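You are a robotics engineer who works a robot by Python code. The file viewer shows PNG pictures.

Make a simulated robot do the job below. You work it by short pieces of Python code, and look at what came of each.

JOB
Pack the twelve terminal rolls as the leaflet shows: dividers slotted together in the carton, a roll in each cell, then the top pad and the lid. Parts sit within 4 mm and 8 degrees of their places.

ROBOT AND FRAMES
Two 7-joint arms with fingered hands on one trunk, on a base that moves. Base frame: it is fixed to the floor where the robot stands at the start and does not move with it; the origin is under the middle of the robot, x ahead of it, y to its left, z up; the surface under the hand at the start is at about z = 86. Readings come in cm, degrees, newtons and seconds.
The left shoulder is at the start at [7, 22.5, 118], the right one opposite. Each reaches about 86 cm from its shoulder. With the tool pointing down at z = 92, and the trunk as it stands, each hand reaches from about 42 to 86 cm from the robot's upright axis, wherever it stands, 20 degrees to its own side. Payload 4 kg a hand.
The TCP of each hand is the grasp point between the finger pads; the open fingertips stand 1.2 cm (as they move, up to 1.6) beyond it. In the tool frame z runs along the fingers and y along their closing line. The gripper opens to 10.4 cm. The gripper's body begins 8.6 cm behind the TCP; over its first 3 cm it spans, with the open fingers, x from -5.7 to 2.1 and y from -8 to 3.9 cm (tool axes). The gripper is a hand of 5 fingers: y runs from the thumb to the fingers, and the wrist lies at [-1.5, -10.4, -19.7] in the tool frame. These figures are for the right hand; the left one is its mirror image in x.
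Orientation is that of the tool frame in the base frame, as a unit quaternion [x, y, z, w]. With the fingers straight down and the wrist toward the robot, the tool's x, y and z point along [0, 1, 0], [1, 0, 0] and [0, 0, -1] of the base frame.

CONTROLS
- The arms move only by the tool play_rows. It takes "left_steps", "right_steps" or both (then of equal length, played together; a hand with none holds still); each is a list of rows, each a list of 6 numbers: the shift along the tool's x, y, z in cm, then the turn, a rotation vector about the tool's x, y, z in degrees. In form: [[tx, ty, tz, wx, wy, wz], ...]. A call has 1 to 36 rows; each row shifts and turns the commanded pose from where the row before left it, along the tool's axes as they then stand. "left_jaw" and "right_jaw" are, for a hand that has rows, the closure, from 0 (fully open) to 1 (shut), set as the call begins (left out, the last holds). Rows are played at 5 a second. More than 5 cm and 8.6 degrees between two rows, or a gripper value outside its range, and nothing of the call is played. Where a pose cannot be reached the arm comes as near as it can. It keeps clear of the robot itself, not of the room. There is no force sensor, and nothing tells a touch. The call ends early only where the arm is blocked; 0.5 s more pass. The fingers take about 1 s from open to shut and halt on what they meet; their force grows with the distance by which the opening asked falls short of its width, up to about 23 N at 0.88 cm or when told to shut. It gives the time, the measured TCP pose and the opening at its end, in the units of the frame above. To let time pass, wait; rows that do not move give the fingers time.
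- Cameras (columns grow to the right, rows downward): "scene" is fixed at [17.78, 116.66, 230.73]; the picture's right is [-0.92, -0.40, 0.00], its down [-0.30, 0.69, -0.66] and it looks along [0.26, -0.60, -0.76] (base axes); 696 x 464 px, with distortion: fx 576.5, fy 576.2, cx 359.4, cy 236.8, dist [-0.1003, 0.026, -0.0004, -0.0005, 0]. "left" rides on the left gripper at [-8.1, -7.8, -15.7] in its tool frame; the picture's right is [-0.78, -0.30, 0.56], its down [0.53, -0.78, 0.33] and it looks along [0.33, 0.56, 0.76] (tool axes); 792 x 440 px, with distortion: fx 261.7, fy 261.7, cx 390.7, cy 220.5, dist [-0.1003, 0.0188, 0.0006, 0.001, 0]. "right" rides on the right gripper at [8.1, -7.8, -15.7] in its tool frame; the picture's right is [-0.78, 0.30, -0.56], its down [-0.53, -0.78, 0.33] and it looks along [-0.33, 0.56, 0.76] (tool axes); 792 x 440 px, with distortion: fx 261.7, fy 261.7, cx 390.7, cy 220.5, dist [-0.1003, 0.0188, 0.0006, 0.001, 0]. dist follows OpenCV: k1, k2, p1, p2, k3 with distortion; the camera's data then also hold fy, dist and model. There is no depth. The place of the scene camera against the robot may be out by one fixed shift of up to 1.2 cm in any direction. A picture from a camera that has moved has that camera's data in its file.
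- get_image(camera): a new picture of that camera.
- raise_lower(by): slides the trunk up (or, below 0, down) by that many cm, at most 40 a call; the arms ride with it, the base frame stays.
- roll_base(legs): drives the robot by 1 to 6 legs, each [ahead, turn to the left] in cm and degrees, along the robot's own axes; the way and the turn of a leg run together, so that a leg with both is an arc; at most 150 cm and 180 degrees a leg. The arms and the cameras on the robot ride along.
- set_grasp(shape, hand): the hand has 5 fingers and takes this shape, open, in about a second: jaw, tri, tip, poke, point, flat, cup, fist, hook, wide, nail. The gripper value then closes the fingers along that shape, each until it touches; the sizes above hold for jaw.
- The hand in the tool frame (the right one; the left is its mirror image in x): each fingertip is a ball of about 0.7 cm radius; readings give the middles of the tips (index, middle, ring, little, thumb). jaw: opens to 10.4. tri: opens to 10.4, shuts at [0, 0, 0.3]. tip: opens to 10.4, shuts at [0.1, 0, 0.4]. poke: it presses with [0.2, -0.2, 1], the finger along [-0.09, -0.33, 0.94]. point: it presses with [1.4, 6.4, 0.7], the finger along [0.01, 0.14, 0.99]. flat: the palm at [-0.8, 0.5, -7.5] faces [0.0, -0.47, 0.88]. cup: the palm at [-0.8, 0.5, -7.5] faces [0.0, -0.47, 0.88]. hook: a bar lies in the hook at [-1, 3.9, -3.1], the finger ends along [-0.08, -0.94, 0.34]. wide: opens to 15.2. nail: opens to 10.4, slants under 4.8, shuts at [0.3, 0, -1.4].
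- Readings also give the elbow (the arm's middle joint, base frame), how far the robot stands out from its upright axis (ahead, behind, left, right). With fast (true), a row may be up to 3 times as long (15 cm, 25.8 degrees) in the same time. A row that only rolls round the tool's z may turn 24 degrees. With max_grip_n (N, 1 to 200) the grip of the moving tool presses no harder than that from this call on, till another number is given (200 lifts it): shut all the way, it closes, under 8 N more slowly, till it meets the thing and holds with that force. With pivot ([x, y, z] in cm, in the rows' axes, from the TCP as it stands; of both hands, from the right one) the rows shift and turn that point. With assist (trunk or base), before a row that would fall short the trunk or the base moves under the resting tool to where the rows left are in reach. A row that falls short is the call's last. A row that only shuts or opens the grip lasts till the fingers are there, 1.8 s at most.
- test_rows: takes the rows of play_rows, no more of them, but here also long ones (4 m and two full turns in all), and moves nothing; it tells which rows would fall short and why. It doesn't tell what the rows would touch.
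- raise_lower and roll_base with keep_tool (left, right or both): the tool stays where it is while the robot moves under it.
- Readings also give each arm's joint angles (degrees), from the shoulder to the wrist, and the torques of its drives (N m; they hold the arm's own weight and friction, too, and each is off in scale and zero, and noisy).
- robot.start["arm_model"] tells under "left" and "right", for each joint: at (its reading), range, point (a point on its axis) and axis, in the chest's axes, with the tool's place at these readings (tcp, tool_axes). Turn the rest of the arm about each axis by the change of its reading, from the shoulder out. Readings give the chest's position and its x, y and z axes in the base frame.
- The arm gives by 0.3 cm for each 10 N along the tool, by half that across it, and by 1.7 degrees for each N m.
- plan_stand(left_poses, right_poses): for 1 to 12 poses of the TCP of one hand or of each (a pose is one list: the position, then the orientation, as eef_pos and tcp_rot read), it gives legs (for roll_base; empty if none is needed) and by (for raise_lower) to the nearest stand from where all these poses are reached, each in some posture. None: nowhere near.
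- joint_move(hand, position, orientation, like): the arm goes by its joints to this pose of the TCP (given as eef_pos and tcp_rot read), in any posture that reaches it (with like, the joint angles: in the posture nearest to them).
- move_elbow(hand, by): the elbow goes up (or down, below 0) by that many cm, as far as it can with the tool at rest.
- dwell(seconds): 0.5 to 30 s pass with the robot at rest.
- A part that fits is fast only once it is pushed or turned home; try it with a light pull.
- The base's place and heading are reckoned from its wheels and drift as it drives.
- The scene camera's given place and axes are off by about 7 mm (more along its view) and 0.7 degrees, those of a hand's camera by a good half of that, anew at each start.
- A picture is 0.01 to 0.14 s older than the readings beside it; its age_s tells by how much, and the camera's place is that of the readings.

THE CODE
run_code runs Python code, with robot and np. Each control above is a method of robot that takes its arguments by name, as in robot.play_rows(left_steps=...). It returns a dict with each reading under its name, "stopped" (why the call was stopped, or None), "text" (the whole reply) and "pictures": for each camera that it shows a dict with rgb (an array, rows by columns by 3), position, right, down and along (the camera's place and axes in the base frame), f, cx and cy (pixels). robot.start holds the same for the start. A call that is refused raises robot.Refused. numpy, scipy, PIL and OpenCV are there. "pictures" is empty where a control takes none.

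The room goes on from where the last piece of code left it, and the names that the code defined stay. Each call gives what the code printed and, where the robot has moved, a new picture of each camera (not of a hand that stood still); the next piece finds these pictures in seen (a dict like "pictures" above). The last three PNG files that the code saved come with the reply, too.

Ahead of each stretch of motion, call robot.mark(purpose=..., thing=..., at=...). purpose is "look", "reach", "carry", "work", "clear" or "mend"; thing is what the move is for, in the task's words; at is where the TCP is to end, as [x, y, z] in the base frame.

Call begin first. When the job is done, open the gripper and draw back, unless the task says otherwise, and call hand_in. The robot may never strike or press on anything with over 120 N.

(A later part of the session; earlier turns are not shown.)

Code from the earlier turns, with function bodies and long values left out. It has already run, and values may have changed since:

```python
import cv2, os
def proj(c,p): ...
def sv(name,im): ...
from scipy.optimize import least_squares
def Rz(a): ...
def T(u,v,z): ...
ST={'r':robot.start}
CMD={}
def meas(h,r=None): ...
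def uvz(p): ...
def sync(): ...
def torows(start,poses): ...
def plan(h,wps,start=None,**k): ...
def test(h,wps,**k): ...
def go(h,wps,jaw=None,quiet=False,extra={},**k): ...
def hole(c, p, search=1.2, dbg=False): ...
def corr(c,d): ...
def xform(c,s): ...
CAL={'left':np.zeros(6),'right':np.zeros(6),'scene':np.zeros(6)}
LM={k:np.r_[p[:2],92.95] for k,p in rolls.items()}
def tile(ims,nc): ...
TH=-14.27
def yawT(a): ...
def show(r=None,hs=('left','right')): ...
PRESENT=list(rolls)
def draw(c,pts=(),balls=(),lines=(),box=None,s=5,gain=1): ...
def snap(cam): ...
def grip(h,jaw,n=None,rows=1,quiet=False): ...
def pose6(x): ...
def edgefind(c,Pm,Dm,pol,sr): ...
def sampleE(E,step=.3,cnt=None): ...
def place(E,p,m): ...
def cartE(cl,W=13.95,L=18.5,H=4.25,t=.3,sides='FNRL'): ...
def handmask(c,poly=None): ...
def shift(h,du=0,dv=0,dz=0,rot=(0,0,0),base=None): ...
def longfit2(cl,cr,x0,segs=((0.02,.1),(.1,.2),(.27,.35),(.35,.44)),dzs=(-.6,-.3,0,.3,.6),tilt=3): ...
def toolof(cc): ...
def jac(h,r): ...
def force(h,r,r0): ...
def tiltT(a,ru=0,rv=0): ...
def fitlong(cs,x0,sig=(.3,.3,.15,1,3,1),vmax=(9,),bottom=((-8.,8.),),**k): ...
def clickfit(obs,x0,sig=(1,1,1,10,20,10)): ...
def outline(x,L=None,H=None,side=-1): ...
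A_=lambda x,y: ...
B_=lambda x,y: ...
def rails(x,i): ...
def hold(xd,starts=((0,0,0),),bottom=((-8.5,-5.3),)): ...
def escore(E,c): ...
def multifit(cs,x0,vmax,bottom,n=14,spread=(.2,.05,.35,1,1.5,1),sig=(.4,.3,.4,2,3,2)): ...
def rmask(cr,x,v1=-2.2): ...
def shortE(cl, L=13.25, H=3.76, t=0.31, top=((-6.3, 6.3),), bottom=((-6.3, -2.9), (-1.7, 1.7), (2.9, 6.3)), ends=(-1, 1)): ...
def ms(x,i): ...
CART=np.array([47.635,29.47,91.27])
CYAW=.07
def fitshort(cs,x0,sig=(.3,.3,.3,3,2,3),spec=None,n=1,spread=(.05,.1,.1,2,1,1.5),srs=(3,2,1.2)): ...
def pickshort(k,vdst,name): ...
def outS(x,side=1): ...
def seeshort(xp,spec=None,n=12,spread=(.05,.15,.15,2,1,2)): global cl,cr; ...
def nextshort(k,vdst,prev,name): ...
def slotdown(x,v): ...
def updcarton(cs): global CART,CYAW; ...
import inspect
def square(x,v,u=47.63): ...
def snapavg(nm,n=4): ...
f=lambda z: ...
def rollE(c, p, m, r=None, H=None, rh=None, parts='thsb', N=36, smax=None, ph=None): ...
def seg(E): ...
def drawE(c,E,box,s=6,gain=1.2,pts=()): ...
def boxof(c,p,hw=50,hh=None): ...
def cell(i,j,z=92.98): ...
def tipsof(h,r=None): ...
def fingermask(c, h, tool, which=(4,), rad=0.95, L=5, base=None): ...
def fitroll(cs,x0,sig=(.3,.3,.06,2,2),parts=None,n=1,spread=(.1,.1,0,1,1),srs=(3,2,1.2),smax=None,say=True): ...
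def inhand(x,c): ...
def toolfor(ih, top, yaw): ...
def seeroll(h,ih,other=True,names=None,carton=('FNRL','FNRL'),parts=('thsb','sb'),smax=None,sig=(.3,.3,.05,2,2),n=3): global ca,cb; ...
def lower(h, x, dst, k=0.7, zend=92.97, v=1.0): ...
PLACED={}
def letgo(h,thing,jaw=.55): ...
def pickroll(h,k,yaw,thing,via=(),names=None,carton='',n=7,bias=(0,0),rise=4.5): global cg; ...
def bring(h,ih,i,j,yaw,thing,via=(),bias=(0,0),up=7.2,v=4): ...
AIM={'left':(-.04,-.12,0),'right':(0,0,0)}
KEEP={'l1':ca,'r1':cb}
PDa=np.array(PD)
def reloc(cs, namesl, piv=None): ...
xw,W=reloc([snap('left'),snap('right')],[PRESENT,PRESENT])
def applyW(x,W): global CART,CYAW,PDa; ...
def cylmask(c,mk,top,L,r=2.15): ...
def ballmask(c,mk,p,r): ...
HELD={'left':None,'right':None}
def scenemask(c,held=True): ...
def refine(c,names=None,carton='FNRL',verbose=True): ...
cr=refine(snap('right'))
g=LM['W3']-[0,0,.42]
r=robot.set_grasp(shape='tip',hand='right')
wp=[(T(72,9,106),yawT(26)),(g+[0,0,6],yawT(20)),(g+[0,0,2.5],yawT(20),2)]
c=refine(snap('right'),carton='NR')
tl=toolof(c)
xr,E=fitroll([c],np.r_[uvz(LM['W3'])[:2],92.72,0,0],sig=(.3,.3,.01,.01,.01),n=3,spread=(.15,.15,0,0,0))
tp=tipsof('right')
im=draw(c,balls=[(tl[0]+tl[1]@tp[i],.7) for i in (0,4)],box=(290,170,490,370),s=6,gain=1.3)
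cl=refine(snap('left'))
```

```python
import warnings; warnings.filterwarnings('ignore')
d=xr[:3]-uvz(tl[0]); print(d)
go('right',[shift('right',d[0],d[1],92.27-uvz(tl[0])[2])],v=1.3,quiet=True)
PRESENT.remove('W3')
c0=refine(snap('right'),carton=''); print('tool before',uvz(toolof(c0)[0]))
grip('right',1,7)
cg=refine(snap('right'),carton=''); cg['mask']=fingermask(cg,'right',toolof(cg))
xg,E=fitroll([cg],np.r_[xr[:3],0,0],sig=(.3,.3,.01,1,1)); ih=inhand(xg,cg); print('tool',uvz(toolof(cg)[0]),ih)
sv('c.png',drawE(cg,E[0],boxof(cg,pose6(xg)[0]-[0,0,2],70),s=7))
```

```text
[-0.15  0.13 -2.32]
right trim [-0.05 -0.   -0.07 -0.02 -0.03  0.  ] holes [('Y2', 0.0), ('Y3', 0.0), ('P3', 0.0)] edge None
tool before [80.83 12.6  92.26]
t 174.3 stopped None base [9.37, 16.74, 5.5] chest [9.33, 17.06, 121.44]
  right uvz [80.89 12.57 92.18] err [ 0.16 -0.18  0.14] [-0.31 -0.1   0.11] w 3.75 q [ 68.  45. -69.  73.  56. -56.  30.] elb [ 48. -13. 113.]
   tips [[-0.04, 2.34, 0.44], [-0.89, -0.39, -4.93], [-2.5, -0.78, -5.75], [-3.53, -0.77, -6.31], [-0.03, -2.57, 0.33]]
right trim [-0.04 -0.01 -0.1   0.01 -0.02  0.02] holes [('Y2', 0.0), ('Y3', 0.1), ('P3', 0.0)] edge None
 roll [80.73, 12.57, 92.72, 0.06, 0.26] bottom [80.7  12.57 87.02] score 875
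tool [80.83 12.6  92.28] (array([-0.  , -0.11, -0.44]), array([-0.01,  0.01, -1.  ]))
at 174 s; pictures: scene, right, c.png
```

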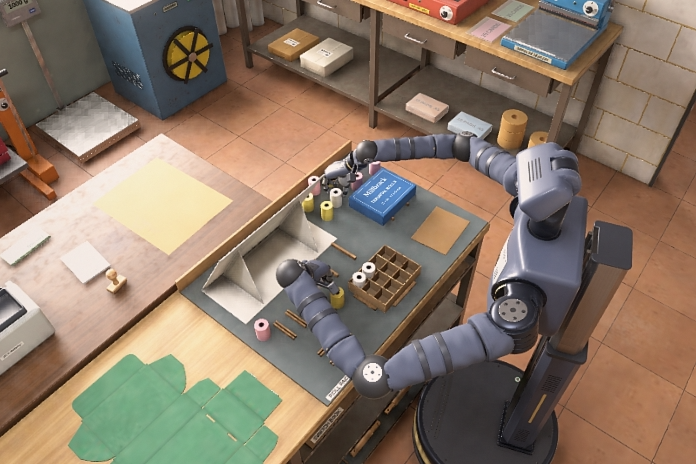

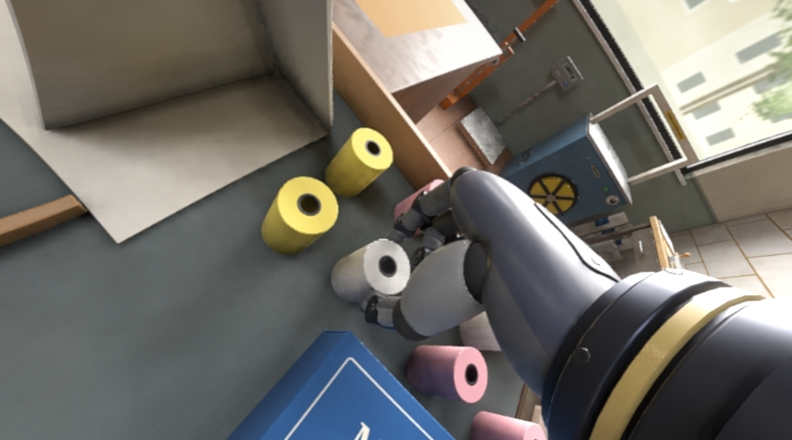

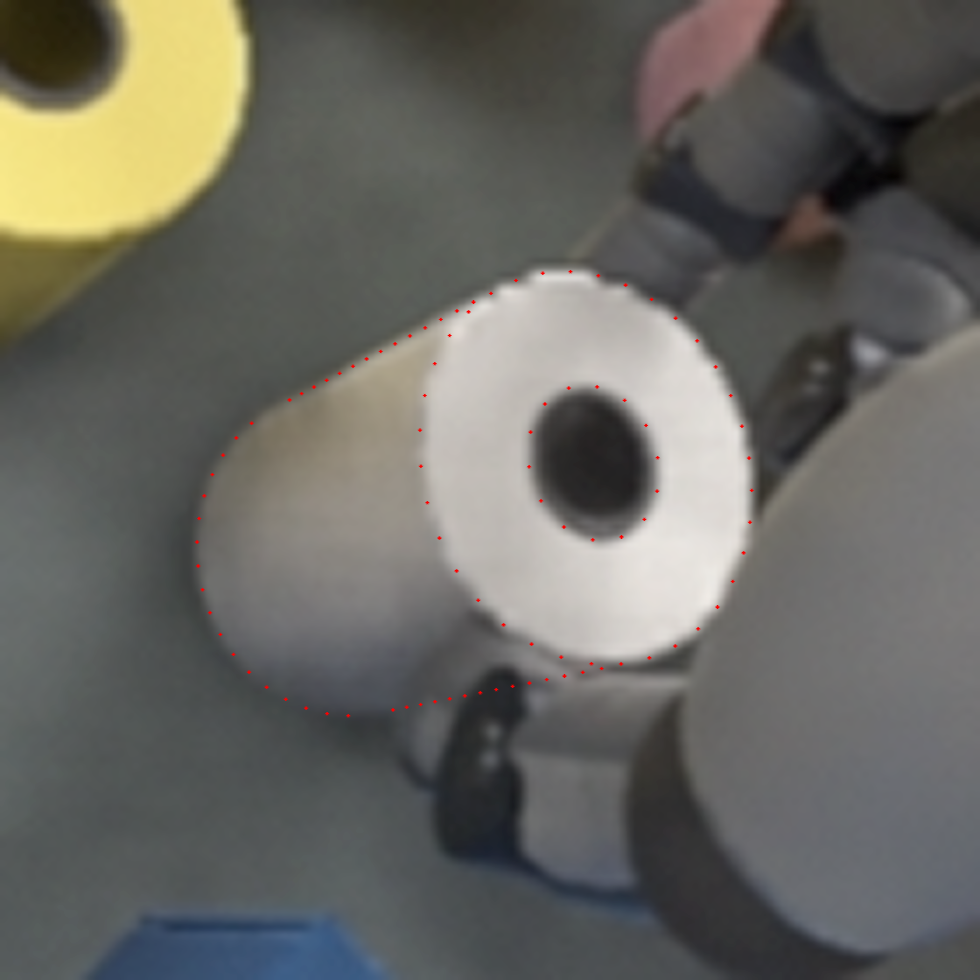

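```python
AIM['right']=(0,-.11,0)
def seeroll(h,ih,other=True,names=None,carton=('FNRL','FNRL'),parts=('thsb','sb'),smax=None,sig=(.3,.3,.05,2,2),n=3):
    global ca,cb
    o='right' if h=='left' else 'left'; HELD[h]=ih
    ca=refine(snap(h),names=names,carton=carton[0],verbose=False); tl=toolof(ca); ca['mask']=fingermask(ca,h,tl); cs=[ca]
    if other:
        cb=refine(snap(o),names=names,carton=carton[1],verbose=False); handmask(cb); cb['mask']=fingermask(cb,h,tl,which=(0,1,4) if h=='left' else (0,4),base=cb['mask']); cs.append(cb)
    p=uvz(tl[0]+tl[1]@ih[0]); a=Rz(-TH)@tl[1]@ih[1]; x0=np.r_[p,-np.degrees(a[1]),np.degrees(a[0])]; print(' pred',x0,'tool',uvz(tl[0]),'trims',[c_['trim'] for c_ in cs])
    if other and 'b' in parts[0]: fitroll(cs[:1],x0,sig=sig,parts=parts[:1],n=n,spread=(.05,.05,0,1,1),smax=smax)
    x,E=fitroll(cs,x0,sig=sig,parts=parts[:len(cs)],n=n,spread=(.05,.05,0,1,1),smax=smax)
    mid=pose6(x)[0]-[0,0,3]
    sv('a.png',tile([drawE(c_,e,boxof(c_,mid,70 if i==0 else 46),s=6 if i==0 else 9) for i,(c_,e) in enumerate(zip(cs,E))],2))
    return x
ih=(ih[0],np.array([0,0,-1.]))
dst=bring('right',ih,1,-.5,45,'white roll',via=[(T(66,17.5,101.3),yawT(33))])
show(hs=('right',))
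x=seeroll('right',ih,parts=('thsb','thsb'))
```

```text
cell [52.14 26.95 92.98]
t 177.7 stopped None base [9.37, 16.74, 5.5] chest [9.16, 17.21, 121.02]
  right uvz [52.37 26.98 97.09] err [ 0.15 -0.05  0.03] [-0.47  0.01 -0.22] w 3.61 q [ 69.  44. -75. 125.  48. -77.  55.] elb [ 48. -12. 113.]
   tips [[-0.04, 2.34, 0.44], [-0.87, -0.32, -5.87], [-2.43, -0.34, -6.63], [-3.76, -0.6, -7.04], [0.0, -2.51, 0.28]]
 pred [52.2  26.93 97.6  -0.24  0.03] tool [52.27 27.01 97.16] trims [array([-0.04, -0.04, -0.09, -0.03, -0.01,  0.04]), array([ 0.04, -0.09,  0.01, -0.01,  0.04, -0.01])]
 roll [52.22, 26.95, 97.57, -0.68, 1.24] bottom [52.1  26.88 91.88] score 1140
 roll [52.2, 26.94, 97.6, -0.65, 1.1] bottom [52.09 26.88 91.9 ] score 2358
at 178 s; pictures: scene, right, a.png
```

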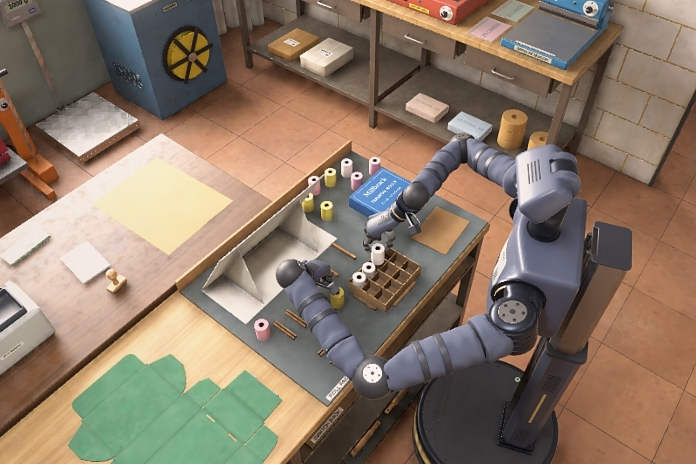

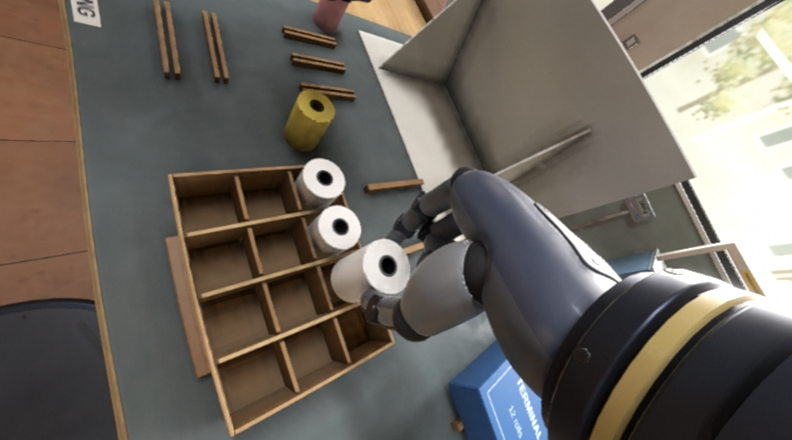

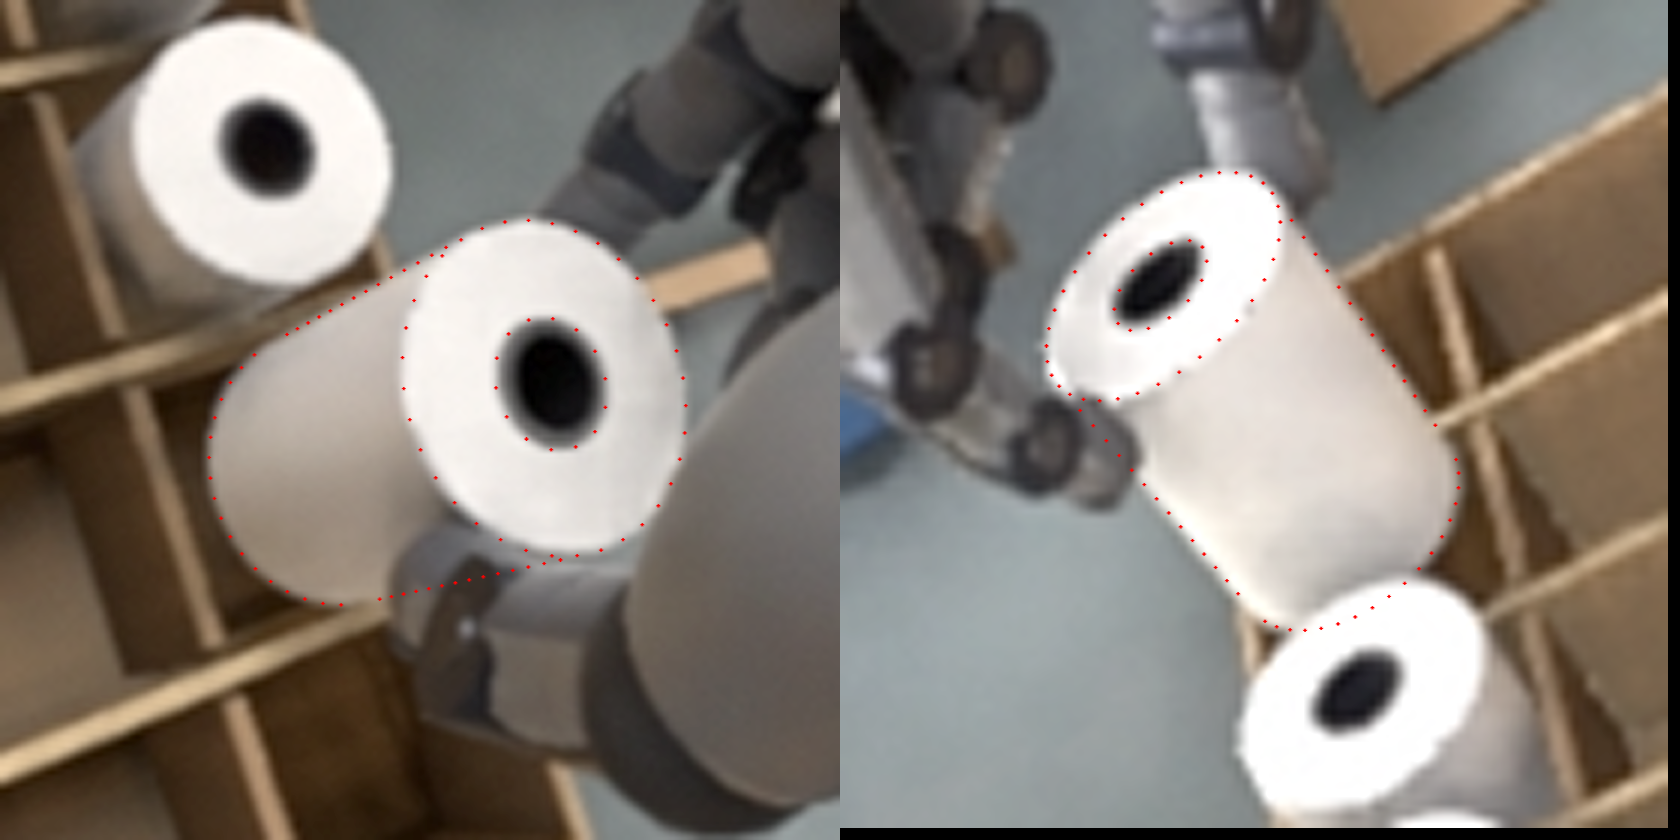

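```python
def sink(h,x,dst,k=.7,zend=92.97):
    global ih
    ih=inhand(x,ca); lower(h,x,dst,k=k,zend=zend)
    xs=seeroll(h,ih,parts=('th','th'),sig=(.3,.3,.3,.3,.3)); return xs
xs=sink('right',x,dst)
```

```text
t 179.5 stopped None base [9.37, 16.74, 5.5] chest [9.35, 17.11, 121.33]
  right uvz [52.3  26.89 92.55] err [ 0.1  -0.18  0.12] [-0.23 -0.13 -0.32] w 3.61 q [ 64.  44. -78. 124.  40. -72.  56.] elb [ 48. -12. 111.]
   tips [[-0.04, 2.34, 0.44], [-0.87, -0.32, -5.87], [-2.43, -0.34, -6.63], [-3.76, -0.6, -7.04], [0.0, -2.51, 0.28]]
  F [ 1.24 -0.16  0.37]
 pred [52.14 26.88 92.98 -0.04  0.29] tool [52.22 26.95 92.54] trims [array([-0.03, -0.03, -0.08,  0.02, -0.04,  0.06]), array([ 0.05, -0.1 ,  0.01, -0.02,  0.04, -0.02])]
 roll [52.11, 26.88, 93.0, 0.12, -0.07] bottom [52.12 26.89 87.3 ] score 1432
at 179 s; pictures: scene, right, a.png
```

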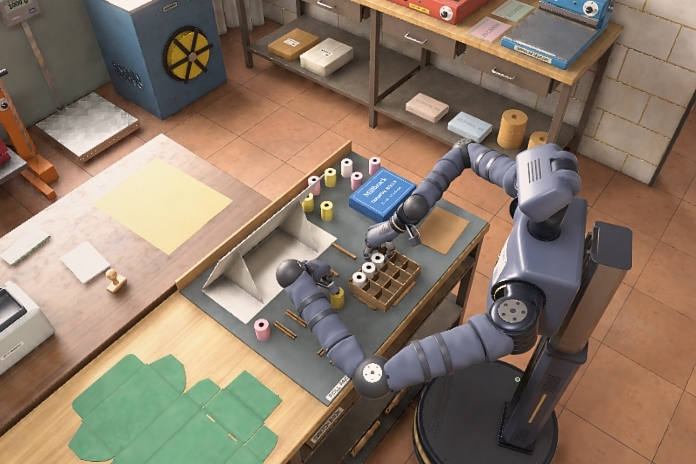

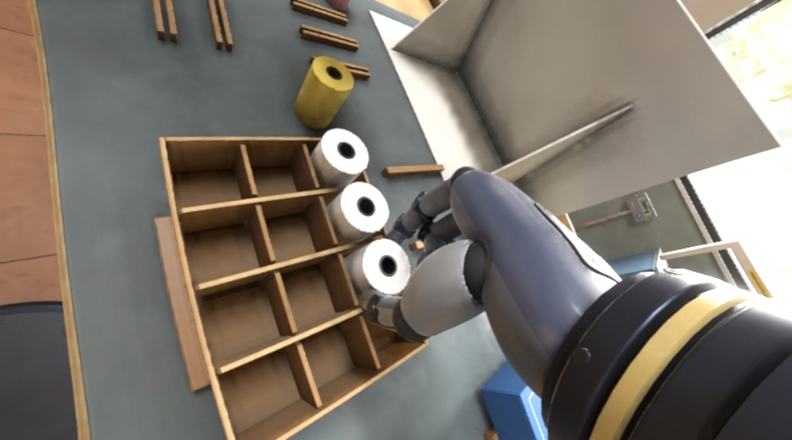

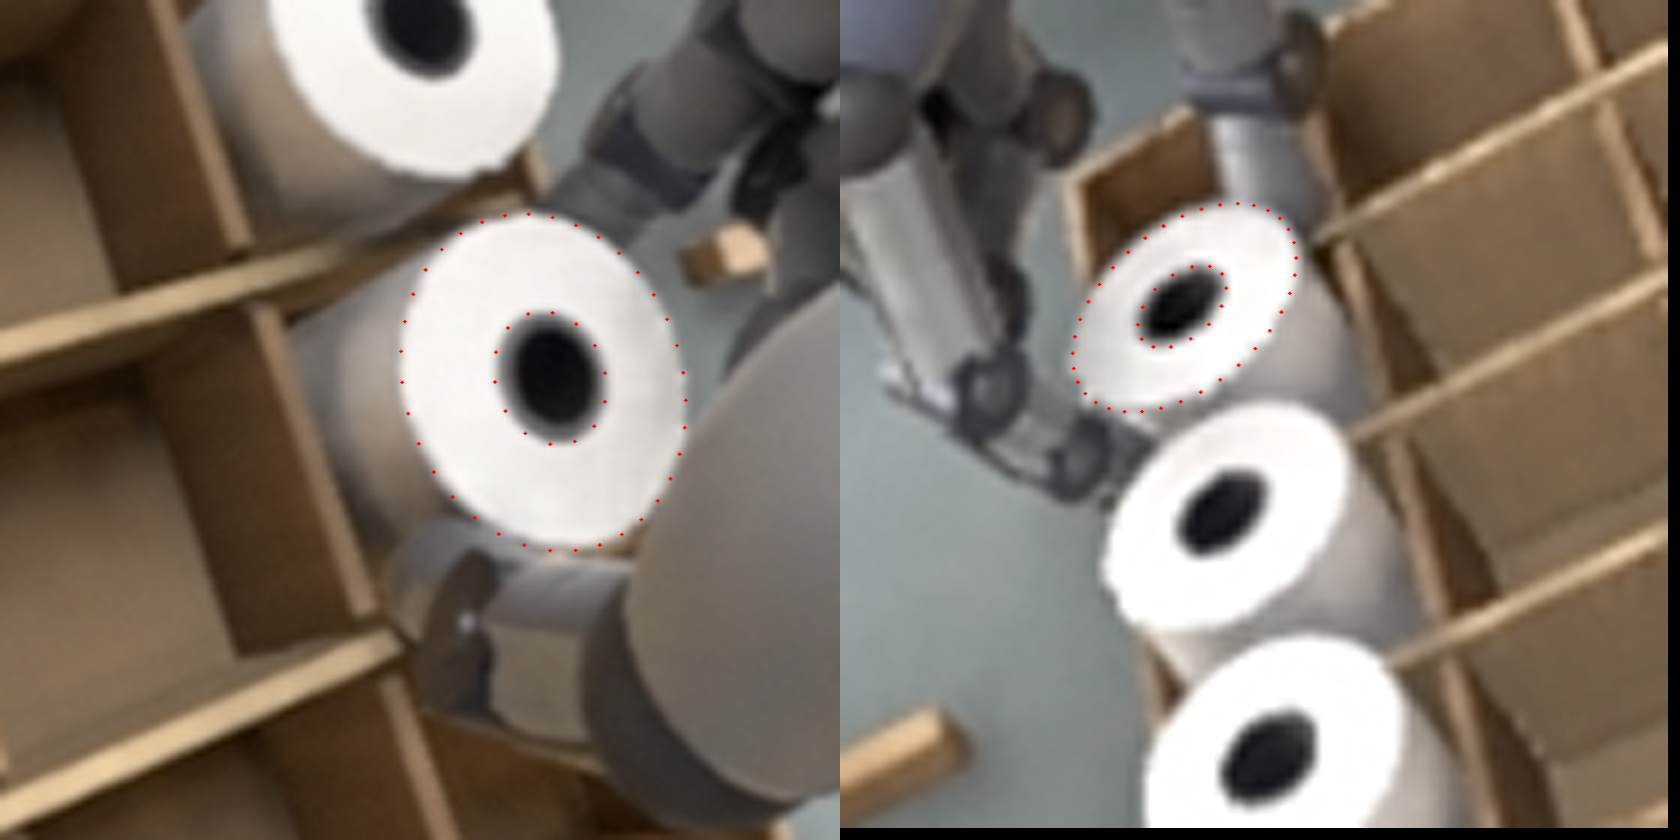

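```python
def done(h,k,i,j,thing,jaw):
    PLACED[k]=(i,j); HELD[h]=None; letgo(h,thing,jaw)
done('right','W3',1,-.5,'white roll',.55)
ih=pickroll('right','W4',10,'white roll',via=[shift('right',0,0,4.5)+(2,),(T(68,13,100),yawT(28))],bias=(.08,-.08),rise=5.5)
ih=(ih[0],np.array([0,0,-1.]))
dst=bring('right',ih,1,-1.5,45,'white roll')
show(hs=('right',))
x=seeroll('right',ih,parts=('thsb','thsb'))
```

```text
roll [87.3, -1.49, 92.73, 0.0, 0.0] bottom [87.3  -1.49 87.03] score 1431
 off [ 0.21  0.17 -2.23]
 width 3.51 [[0.02, 2.31, 0.4], [-0.88, -0.44, -5.14], [-2.51, -0.67, -5.98], [-3.6, -0.77, -6.57], [0.01, -2.58, 0.23]]
 roll [87.38, -1.54, 92.72, 0.66, -0.34] bottom [87.41 -1.47 87.02] score 973
 in hand [-0.08 -0.22 -0.47]
cell [52.15 22.39 92.98]
t 191.2 stopped None base [9.37, 16.74, 5.5] chest [9.33, 17.15, 121.33]
  right uvz [52.26 22.54 97.12] err [ 0.01 -0.07  0.09] [-0.11  0.03 -0.06] w 3.52 q [ 67.  53. -74. 130.  50. -73.  52.] elb [ 46. -16. 114.]
   tips [[0.02, 2.31, 0.4], [-0.98, -0.37, -5.81], [-2.53, -0.46, -6.51], [-3.64, -0.53, -7.04], [0.01, -2.58, 0.23]]
 pred [52.11 22.36 97.7   0.    0.09] tool [52.21 22.57 97.23] trims [array([-0.01, -0.01, -0.11,  0.05, -0.1 , -0.03]), array([ 0.06, -0.11,  0.01, -0.03,  0.02, -0.02])]
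 roll [52.13, 22.37, 97.68, 0.68, 0.72] bottom [52.06 22.44 91.98] score 1117
 roll [52.11, 22.37, 97.69, 0.69, 0.56] bottom [52.06 22.44 91.99] score 2302
at 191 s; pictures: scene, right, c.png, a.png
```

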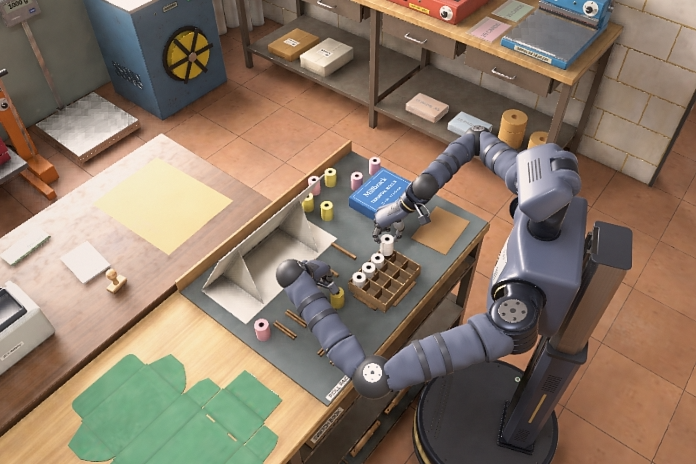

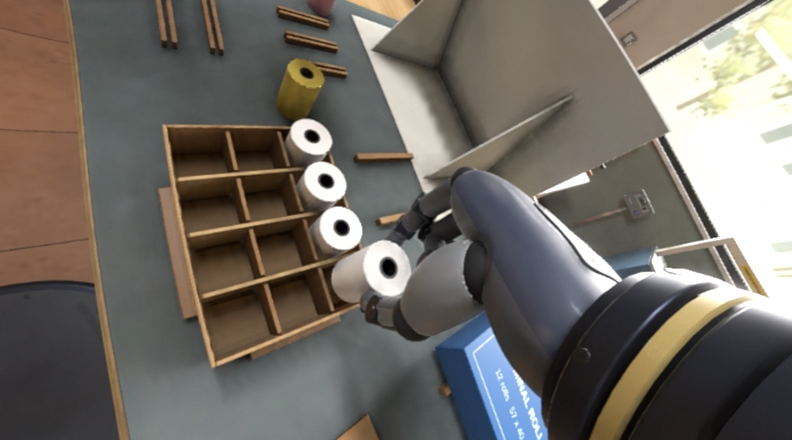

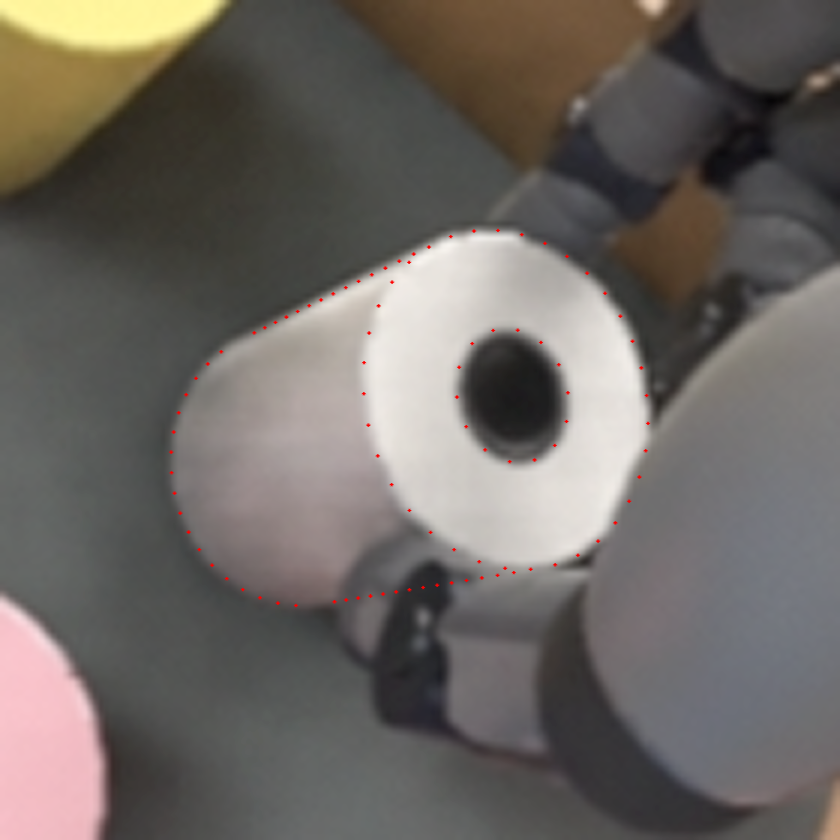

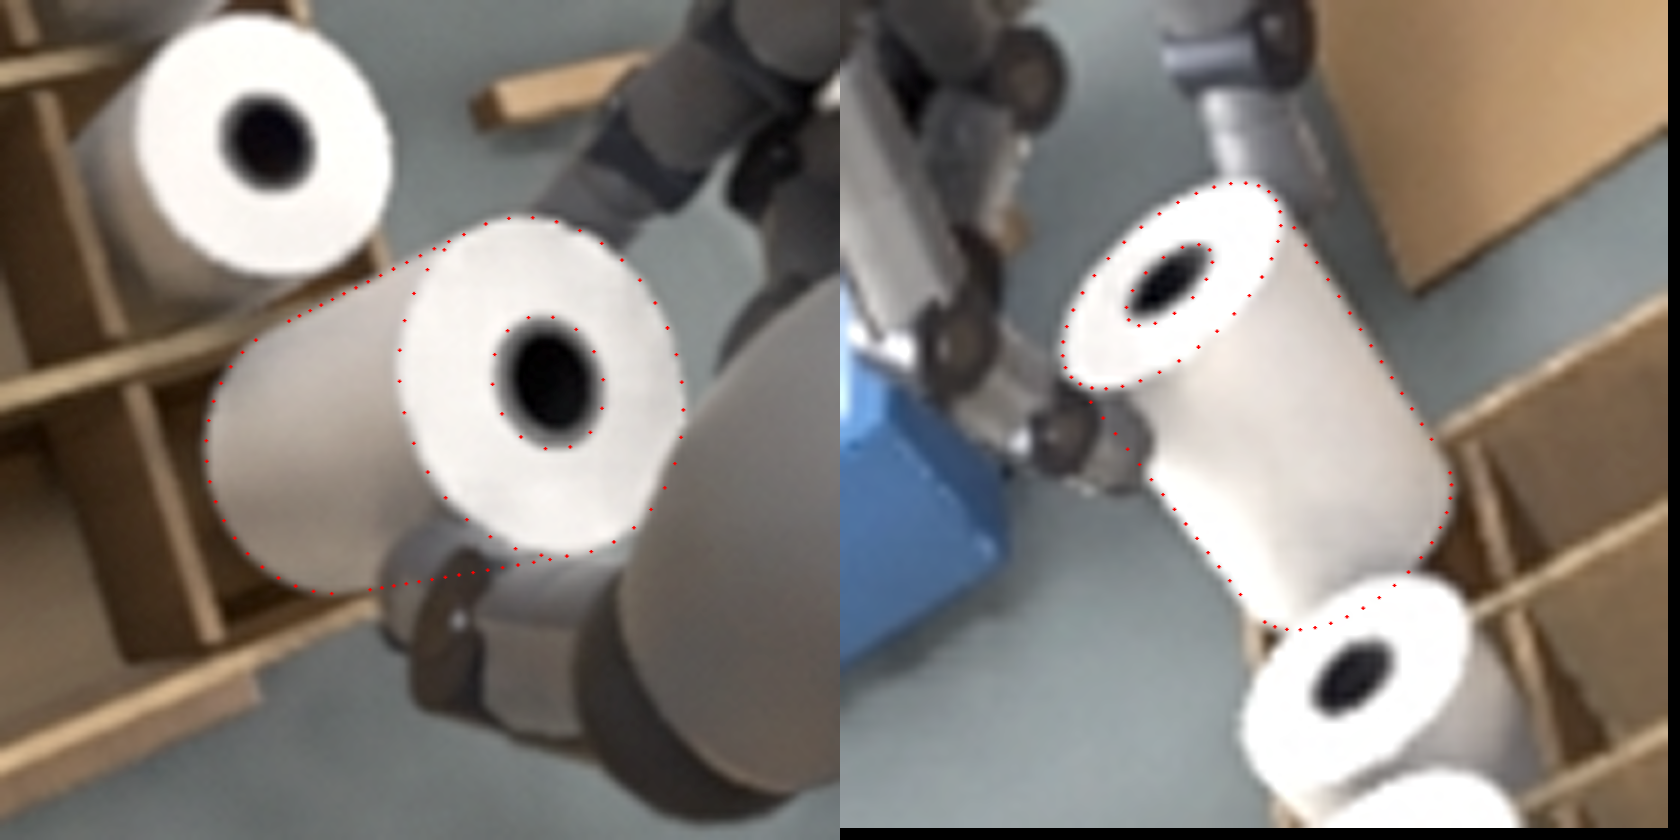

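```python
xs=sink('right',x,dst); KEEP['r4']=ca; KEEP['l4']=cb
```

```text
t 193.2 stopped None base [9.37, 16.74, 5.5] chest [9.32, 17.14, 121.33]
  right uvz [52.33 22.45 92.46] err [ 0.03 -0.15  0.15] [-0.33  0.02 -0.06] w 3.52 q [ 62.  53. -77. 128.  42. -69.  52.] elb [ 46. -17. 111.]
   tips [[0.02, 2.31, 0.4], [-0.98, -0.37, -5.81], [-2.53, -0.46, -6.51], [-3.64, -0.53, -7.04], [0.01, -2.58, 0.23]]
  F [ 1.82  1.28 -1.5 ]
 pred [52.2  22.28 92.95  0.02  0.  ] tool [52.3  22.47 92.48] trims [array([-0.05, -0.  , -0.09, -0.01,  0.06, -0.01]), array([ 0.05, -0.11,  0.01, -0.02,  0.05, -0.04])]
 roll [52.19, 22.27, 92.99, -0.7, 1.33] bottom [52.06 22.21 87.29] score 1382
at 193 s; pictures: scene, right, a.png
```

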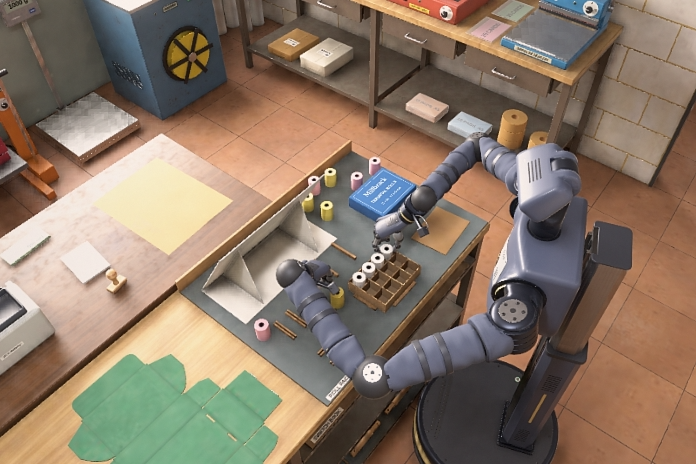

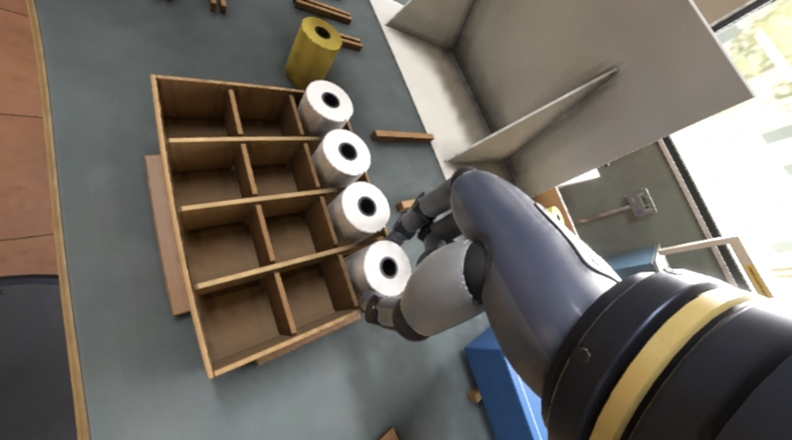

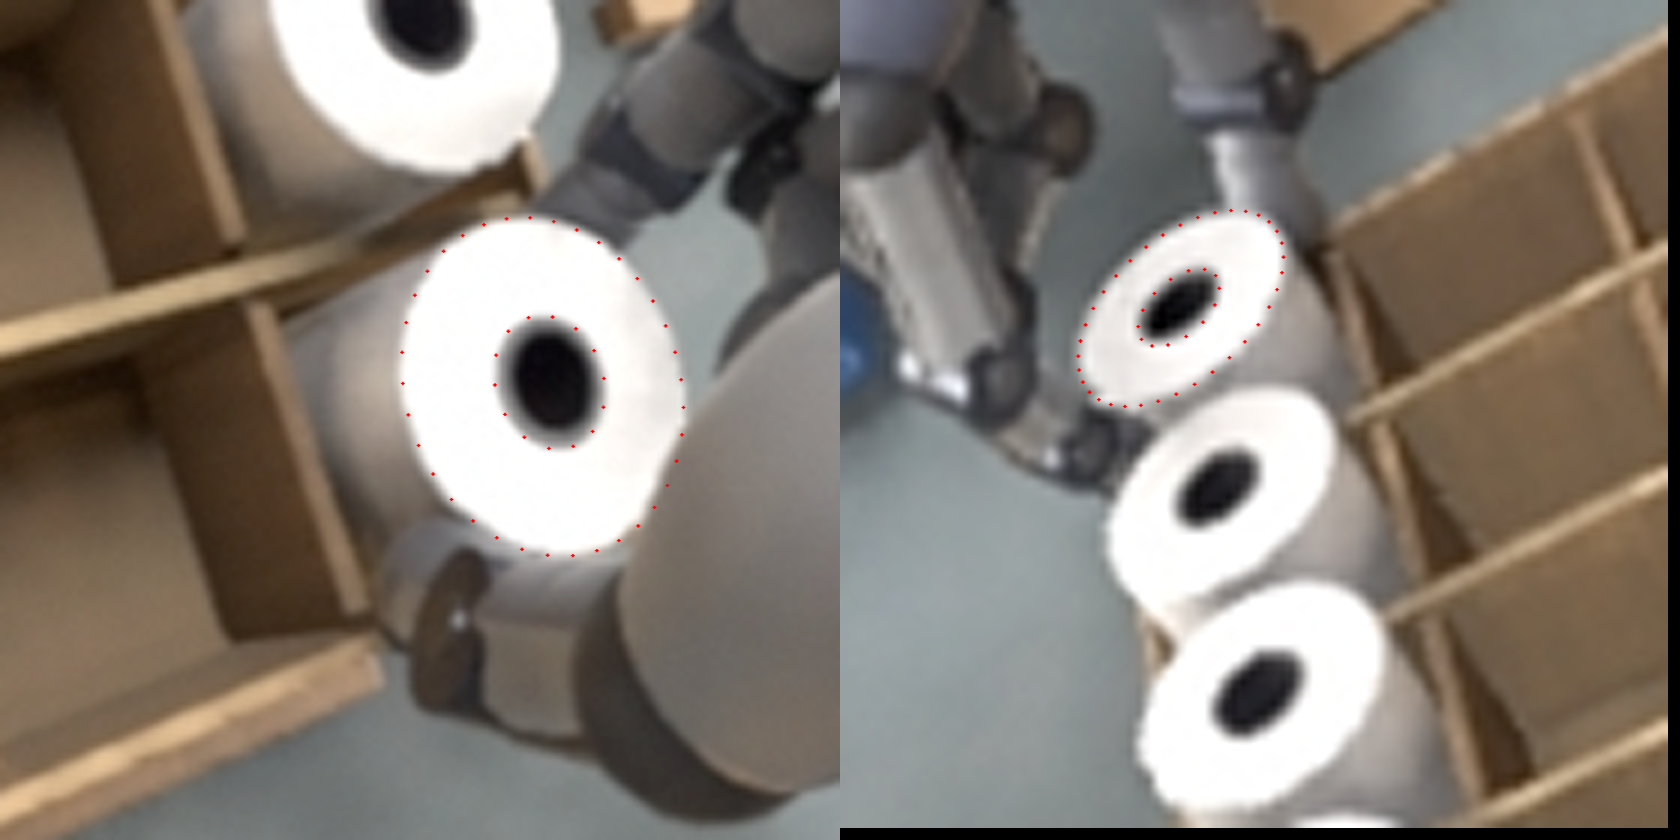

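```python
HS=[((0,3.2,.4),.7),((.3,4.3,-1.8),1.),((.4,5,-4),1.1),((.9,3.4,-8),1.6),((-1.5,0,-9),4),((0,-3.2,.3),.7),((0,-4.5,-3),1.2),((0,-5,-7),2.3),((-1.5,-5,-14),4.6),((-1.5,-10.4,-19.7),5),((8.1,-7.8,-15.7),2.5),((4,-7,-15),1.5),((0,0,1.5),2.1),((0,0,4),2.1)]
pu=np.array([uvz(p) for p in PDa]); v0=pu[:,1].min()+.3
PAN=np.array([T(74.4+14.8*s,v,113.4-25.8*s) for s in np.linspace(0,1,40) for v in np.arange(v0,67,1.)])
def clear(h,ps):
    sx=np.array([1 if h=='right' else -1,1,1]); best=(99,)
    for i,(p,m) in enumerate(ps):
        for j,(q,r) in enumerate(HS):
            d=np.linalg.norm(PAN-(p+m@(np.array(q)*sx)),axis=1).min()-r
            if d<best[0]: best=(round(float(d),1),i,len(ps),q)
    return best
def go2(wl,wr,jl=None,jr=None,kl={},kr={},extra={}):
    pl=plan('left',wl,**kl); pr=plan('right',wr,**kr); n=max(len(pl),len(pr))
    pl=plan('left',wl,**{**kl,'n':n}); pr=plan('right',wr,**{**kr,'n':n}); assert len(pl)==len(pr)<=36
    a={'left_steps':torows(CMD['left'],pl),'right_steps':torows(CMD['right'],pr)}
    if jl is not None: a['left_jaw']=float(jl)
    if jr is not None: a['right_jaw']=float(jr)
    r=robot.play_rows(**a,**extra); ST['r']=r; CMD['left']=pl[-1]; CMD['right']=pr[-1]
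    if r['stopped']: print('STOPPED',r['stopped']); show(); sync(); raise RuntimeError('stopped')
    return r
def above(k,yaw,rise=4.5,bias=(0,0)):
    u=uvz(LM[k]); g=T(u[0]-bias[0],u[1]-bias[1],92.3); return [(g+[0,0,rise],yawT(yaw)),(g+[0,0,2.3],yawT(yaw),2)]
wr=[shift('right',0,0,4.5)+(2,),(T(66,18,99),yawT(22))]+above('Y2',15,5,(.05,-.1))
print(v0,clear('right',plan('right',wr,blend=2,n=40)),clear('right',[(LM['Y2']+[0,0,z],yawT(15)) for z in range(0,10)]))
for y in (35,45,55): print(y,clear('right',[(LM['Y3']+[0,0,z-.4],yawT(y)) for z in range(0,10)]))
wl=above('Y1',-75,5,(0,.05))
test('right',wr,blend=2); test('left',wl,blend=2)
```

```text
24.089601086925295 (1.7, 31, 40, (0.9, 3.4, -8)) (1.6, 0, 10, (0.9, 3.4, -8))
35 (-0.6, 3, 10, (8.1, -7.8, -15.7))
45 (1.3, 2, 10, (8.1, -7.8, -15.7))
55 (1.6, 0, 10, (0, 3.2, 0.4))
12 rows: every row is in reach
right fingertips at the last pose, as now bent (base frame): [[83.8, -0.9, 94.3], [81.2, -1.8, 100.5], [81.0, -3.4, 101.2], [80.9, -4.6, 101.7], [78.9, -1.0, 94.4]]
5 rows: every row is in reach
left fingertips at the last pose, as now bent (base frame): [[62.5, 26.8, 94.1], [64.1, 26.8, 94.1], [65.8, 30.5, 100.0], [66.9, 30.6, 100.7], [63.2, 32.9, 94.2]]
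at 193 s; pictures: scene
```

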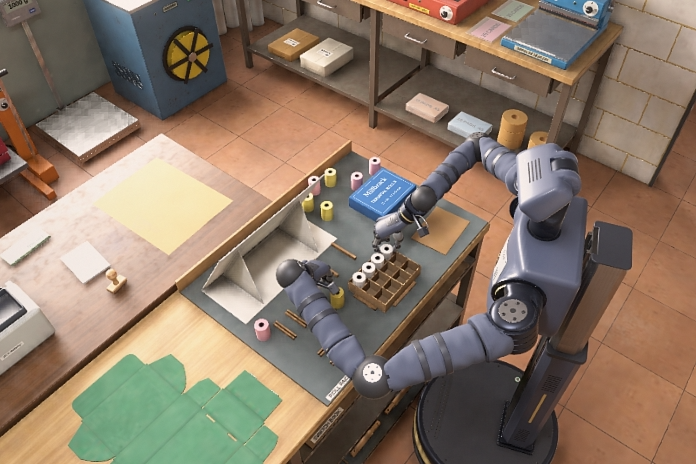

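```python
def takeroll(h,k,names=None,carton='',n=7):
    global cg
    u=uvz(LM[k]); PRESENT.remove(k)
    c=refine(snap(h),names=names,carton=carton,verbose=False); c['mask']=None
    xr,E=fitroll([c],[u[0],u[1],92.72,0,0],sig=(.3,.3,.01,.01,.01),n=3,spread=(.15,.15,0,0,0))
    tl=toolof(c); d=xr[:3]-uvz(tl[0]+tl[1]@np.array(AIM[h])); print(' off',d)
    assert np.linalg.norm(d[:2])<.7
    go(h,[shift(h,d[0],d[1],92.3-uvz(tl[0])[2])],v=1.3,quiet=True)
    grip(h,1,n,quiet=True); print(' width',ST['r'][h+'_gripper_width'],tipsof(h)[[0,4]].tolist())
    cg=refine(snap(h),names=names,carton=carton,verbose=False); cg['mask']=fingermask(cg,h,toolof(cg))
    xg,E=fitroll([cg],np.r_[xr[:3],0,0],sig=(.3,.3,.01,.3,.3)); ih=inhand(xg,cg); print(' in hand',ih[0])
    sv('c.png',drawE(cg,E[0],boxof(cg,pose6(xg)[0]-[0,0,2],70),s=5))
    assert 2.9<ST['r'][h+'_gripper_width']<4.3
    return (ih[0],np.array([0,0,-1.]))
done('right','W4',1,-1.5,'white roll',.55)
wr=[shift('right',0,0,4.5)+(2,),(T(66,18,99),yawT(22))]+above('Y2',13,5,(.0,-.05))
robot.mark(purpose='reach',thing='yellow roll',at=(LM['Y1']-[0,0,.4]).tolist())
go2(wl,wr,kl=dict(blend=2),kr=dict(blend=2)); show()
ih=takeroll('left','Y1',carton='NRL')
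dst=bring('left',ih,0,1.5,-75,'yellow roll',bias=(.05,0),up=6.8)
x=seeroll('left',ih,other=False)
```

```text
t 197.8 stopped None base [9.37, 16.74, 5.5] chest [9.33, 17.12, 121.38]
  left uvz [53.99 44.41 94.47] err [ 0.11  0.09 -0.13] [-0.03  0.11  0.19] w 4.66 q [ 71.  32. -73.  82. 102. -70. -53.] elb [ 24.  67. 112.]
   tips [[-0.81, 2.98, 0.39], [0.84, 3.0, 0.42], [2.52, -0.75, -5.51], [3.56, -0.77, -6.17], [-0.01, -3.07, 0.31]]
  right uvz [79.2  19.12 94.78] err [ 0.08 -0.12  0.18] [-0.16 -0.04 -0.03] w 4.69 q [ 72.  38. -71.  76.  48. -66.  47.] elb [ 50.  -9. 114.]
   tips [[-0.04, 3.02, 0.45], [-0.84, -0.43, -4.64], [-2.54, -0.69, -5.46], [-3.73, -0.84, -6.27], [-0.02, -3.1, 0.3]]
 roll [53.86, 44.4, 92.72, 0.0, -0.0] bottom [53.86 44.4  87.02] score 1026
 off [ 0.04 -0.04 -1.79]
 width 3.34 [[-0.89, 2.32, 0.39], [0.0, -2.48, 0.28]]
 roll [53.88, 44.31, 92.72, 0.36, -0.15] bottom [53.9  44.34 87.02] score 806
 in hand [-0.05 -0.01 -0.4 ]
cell [47.59 36.07 92.98]
 pred [47.71 36.12 97.51 -0.15  0.1 ] tool [47.75 36.13 97.11] trims [array([ 0.05, -0.09, -0.17,  0.02, -0.02, -0.03])]
 roll [47.8, 36.16, 97.42, 0.57, -0.44] bottom [47.84 36.22 91.72] score 891
at 202 s; pictures: scene, right, left, c.png, a.png
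```

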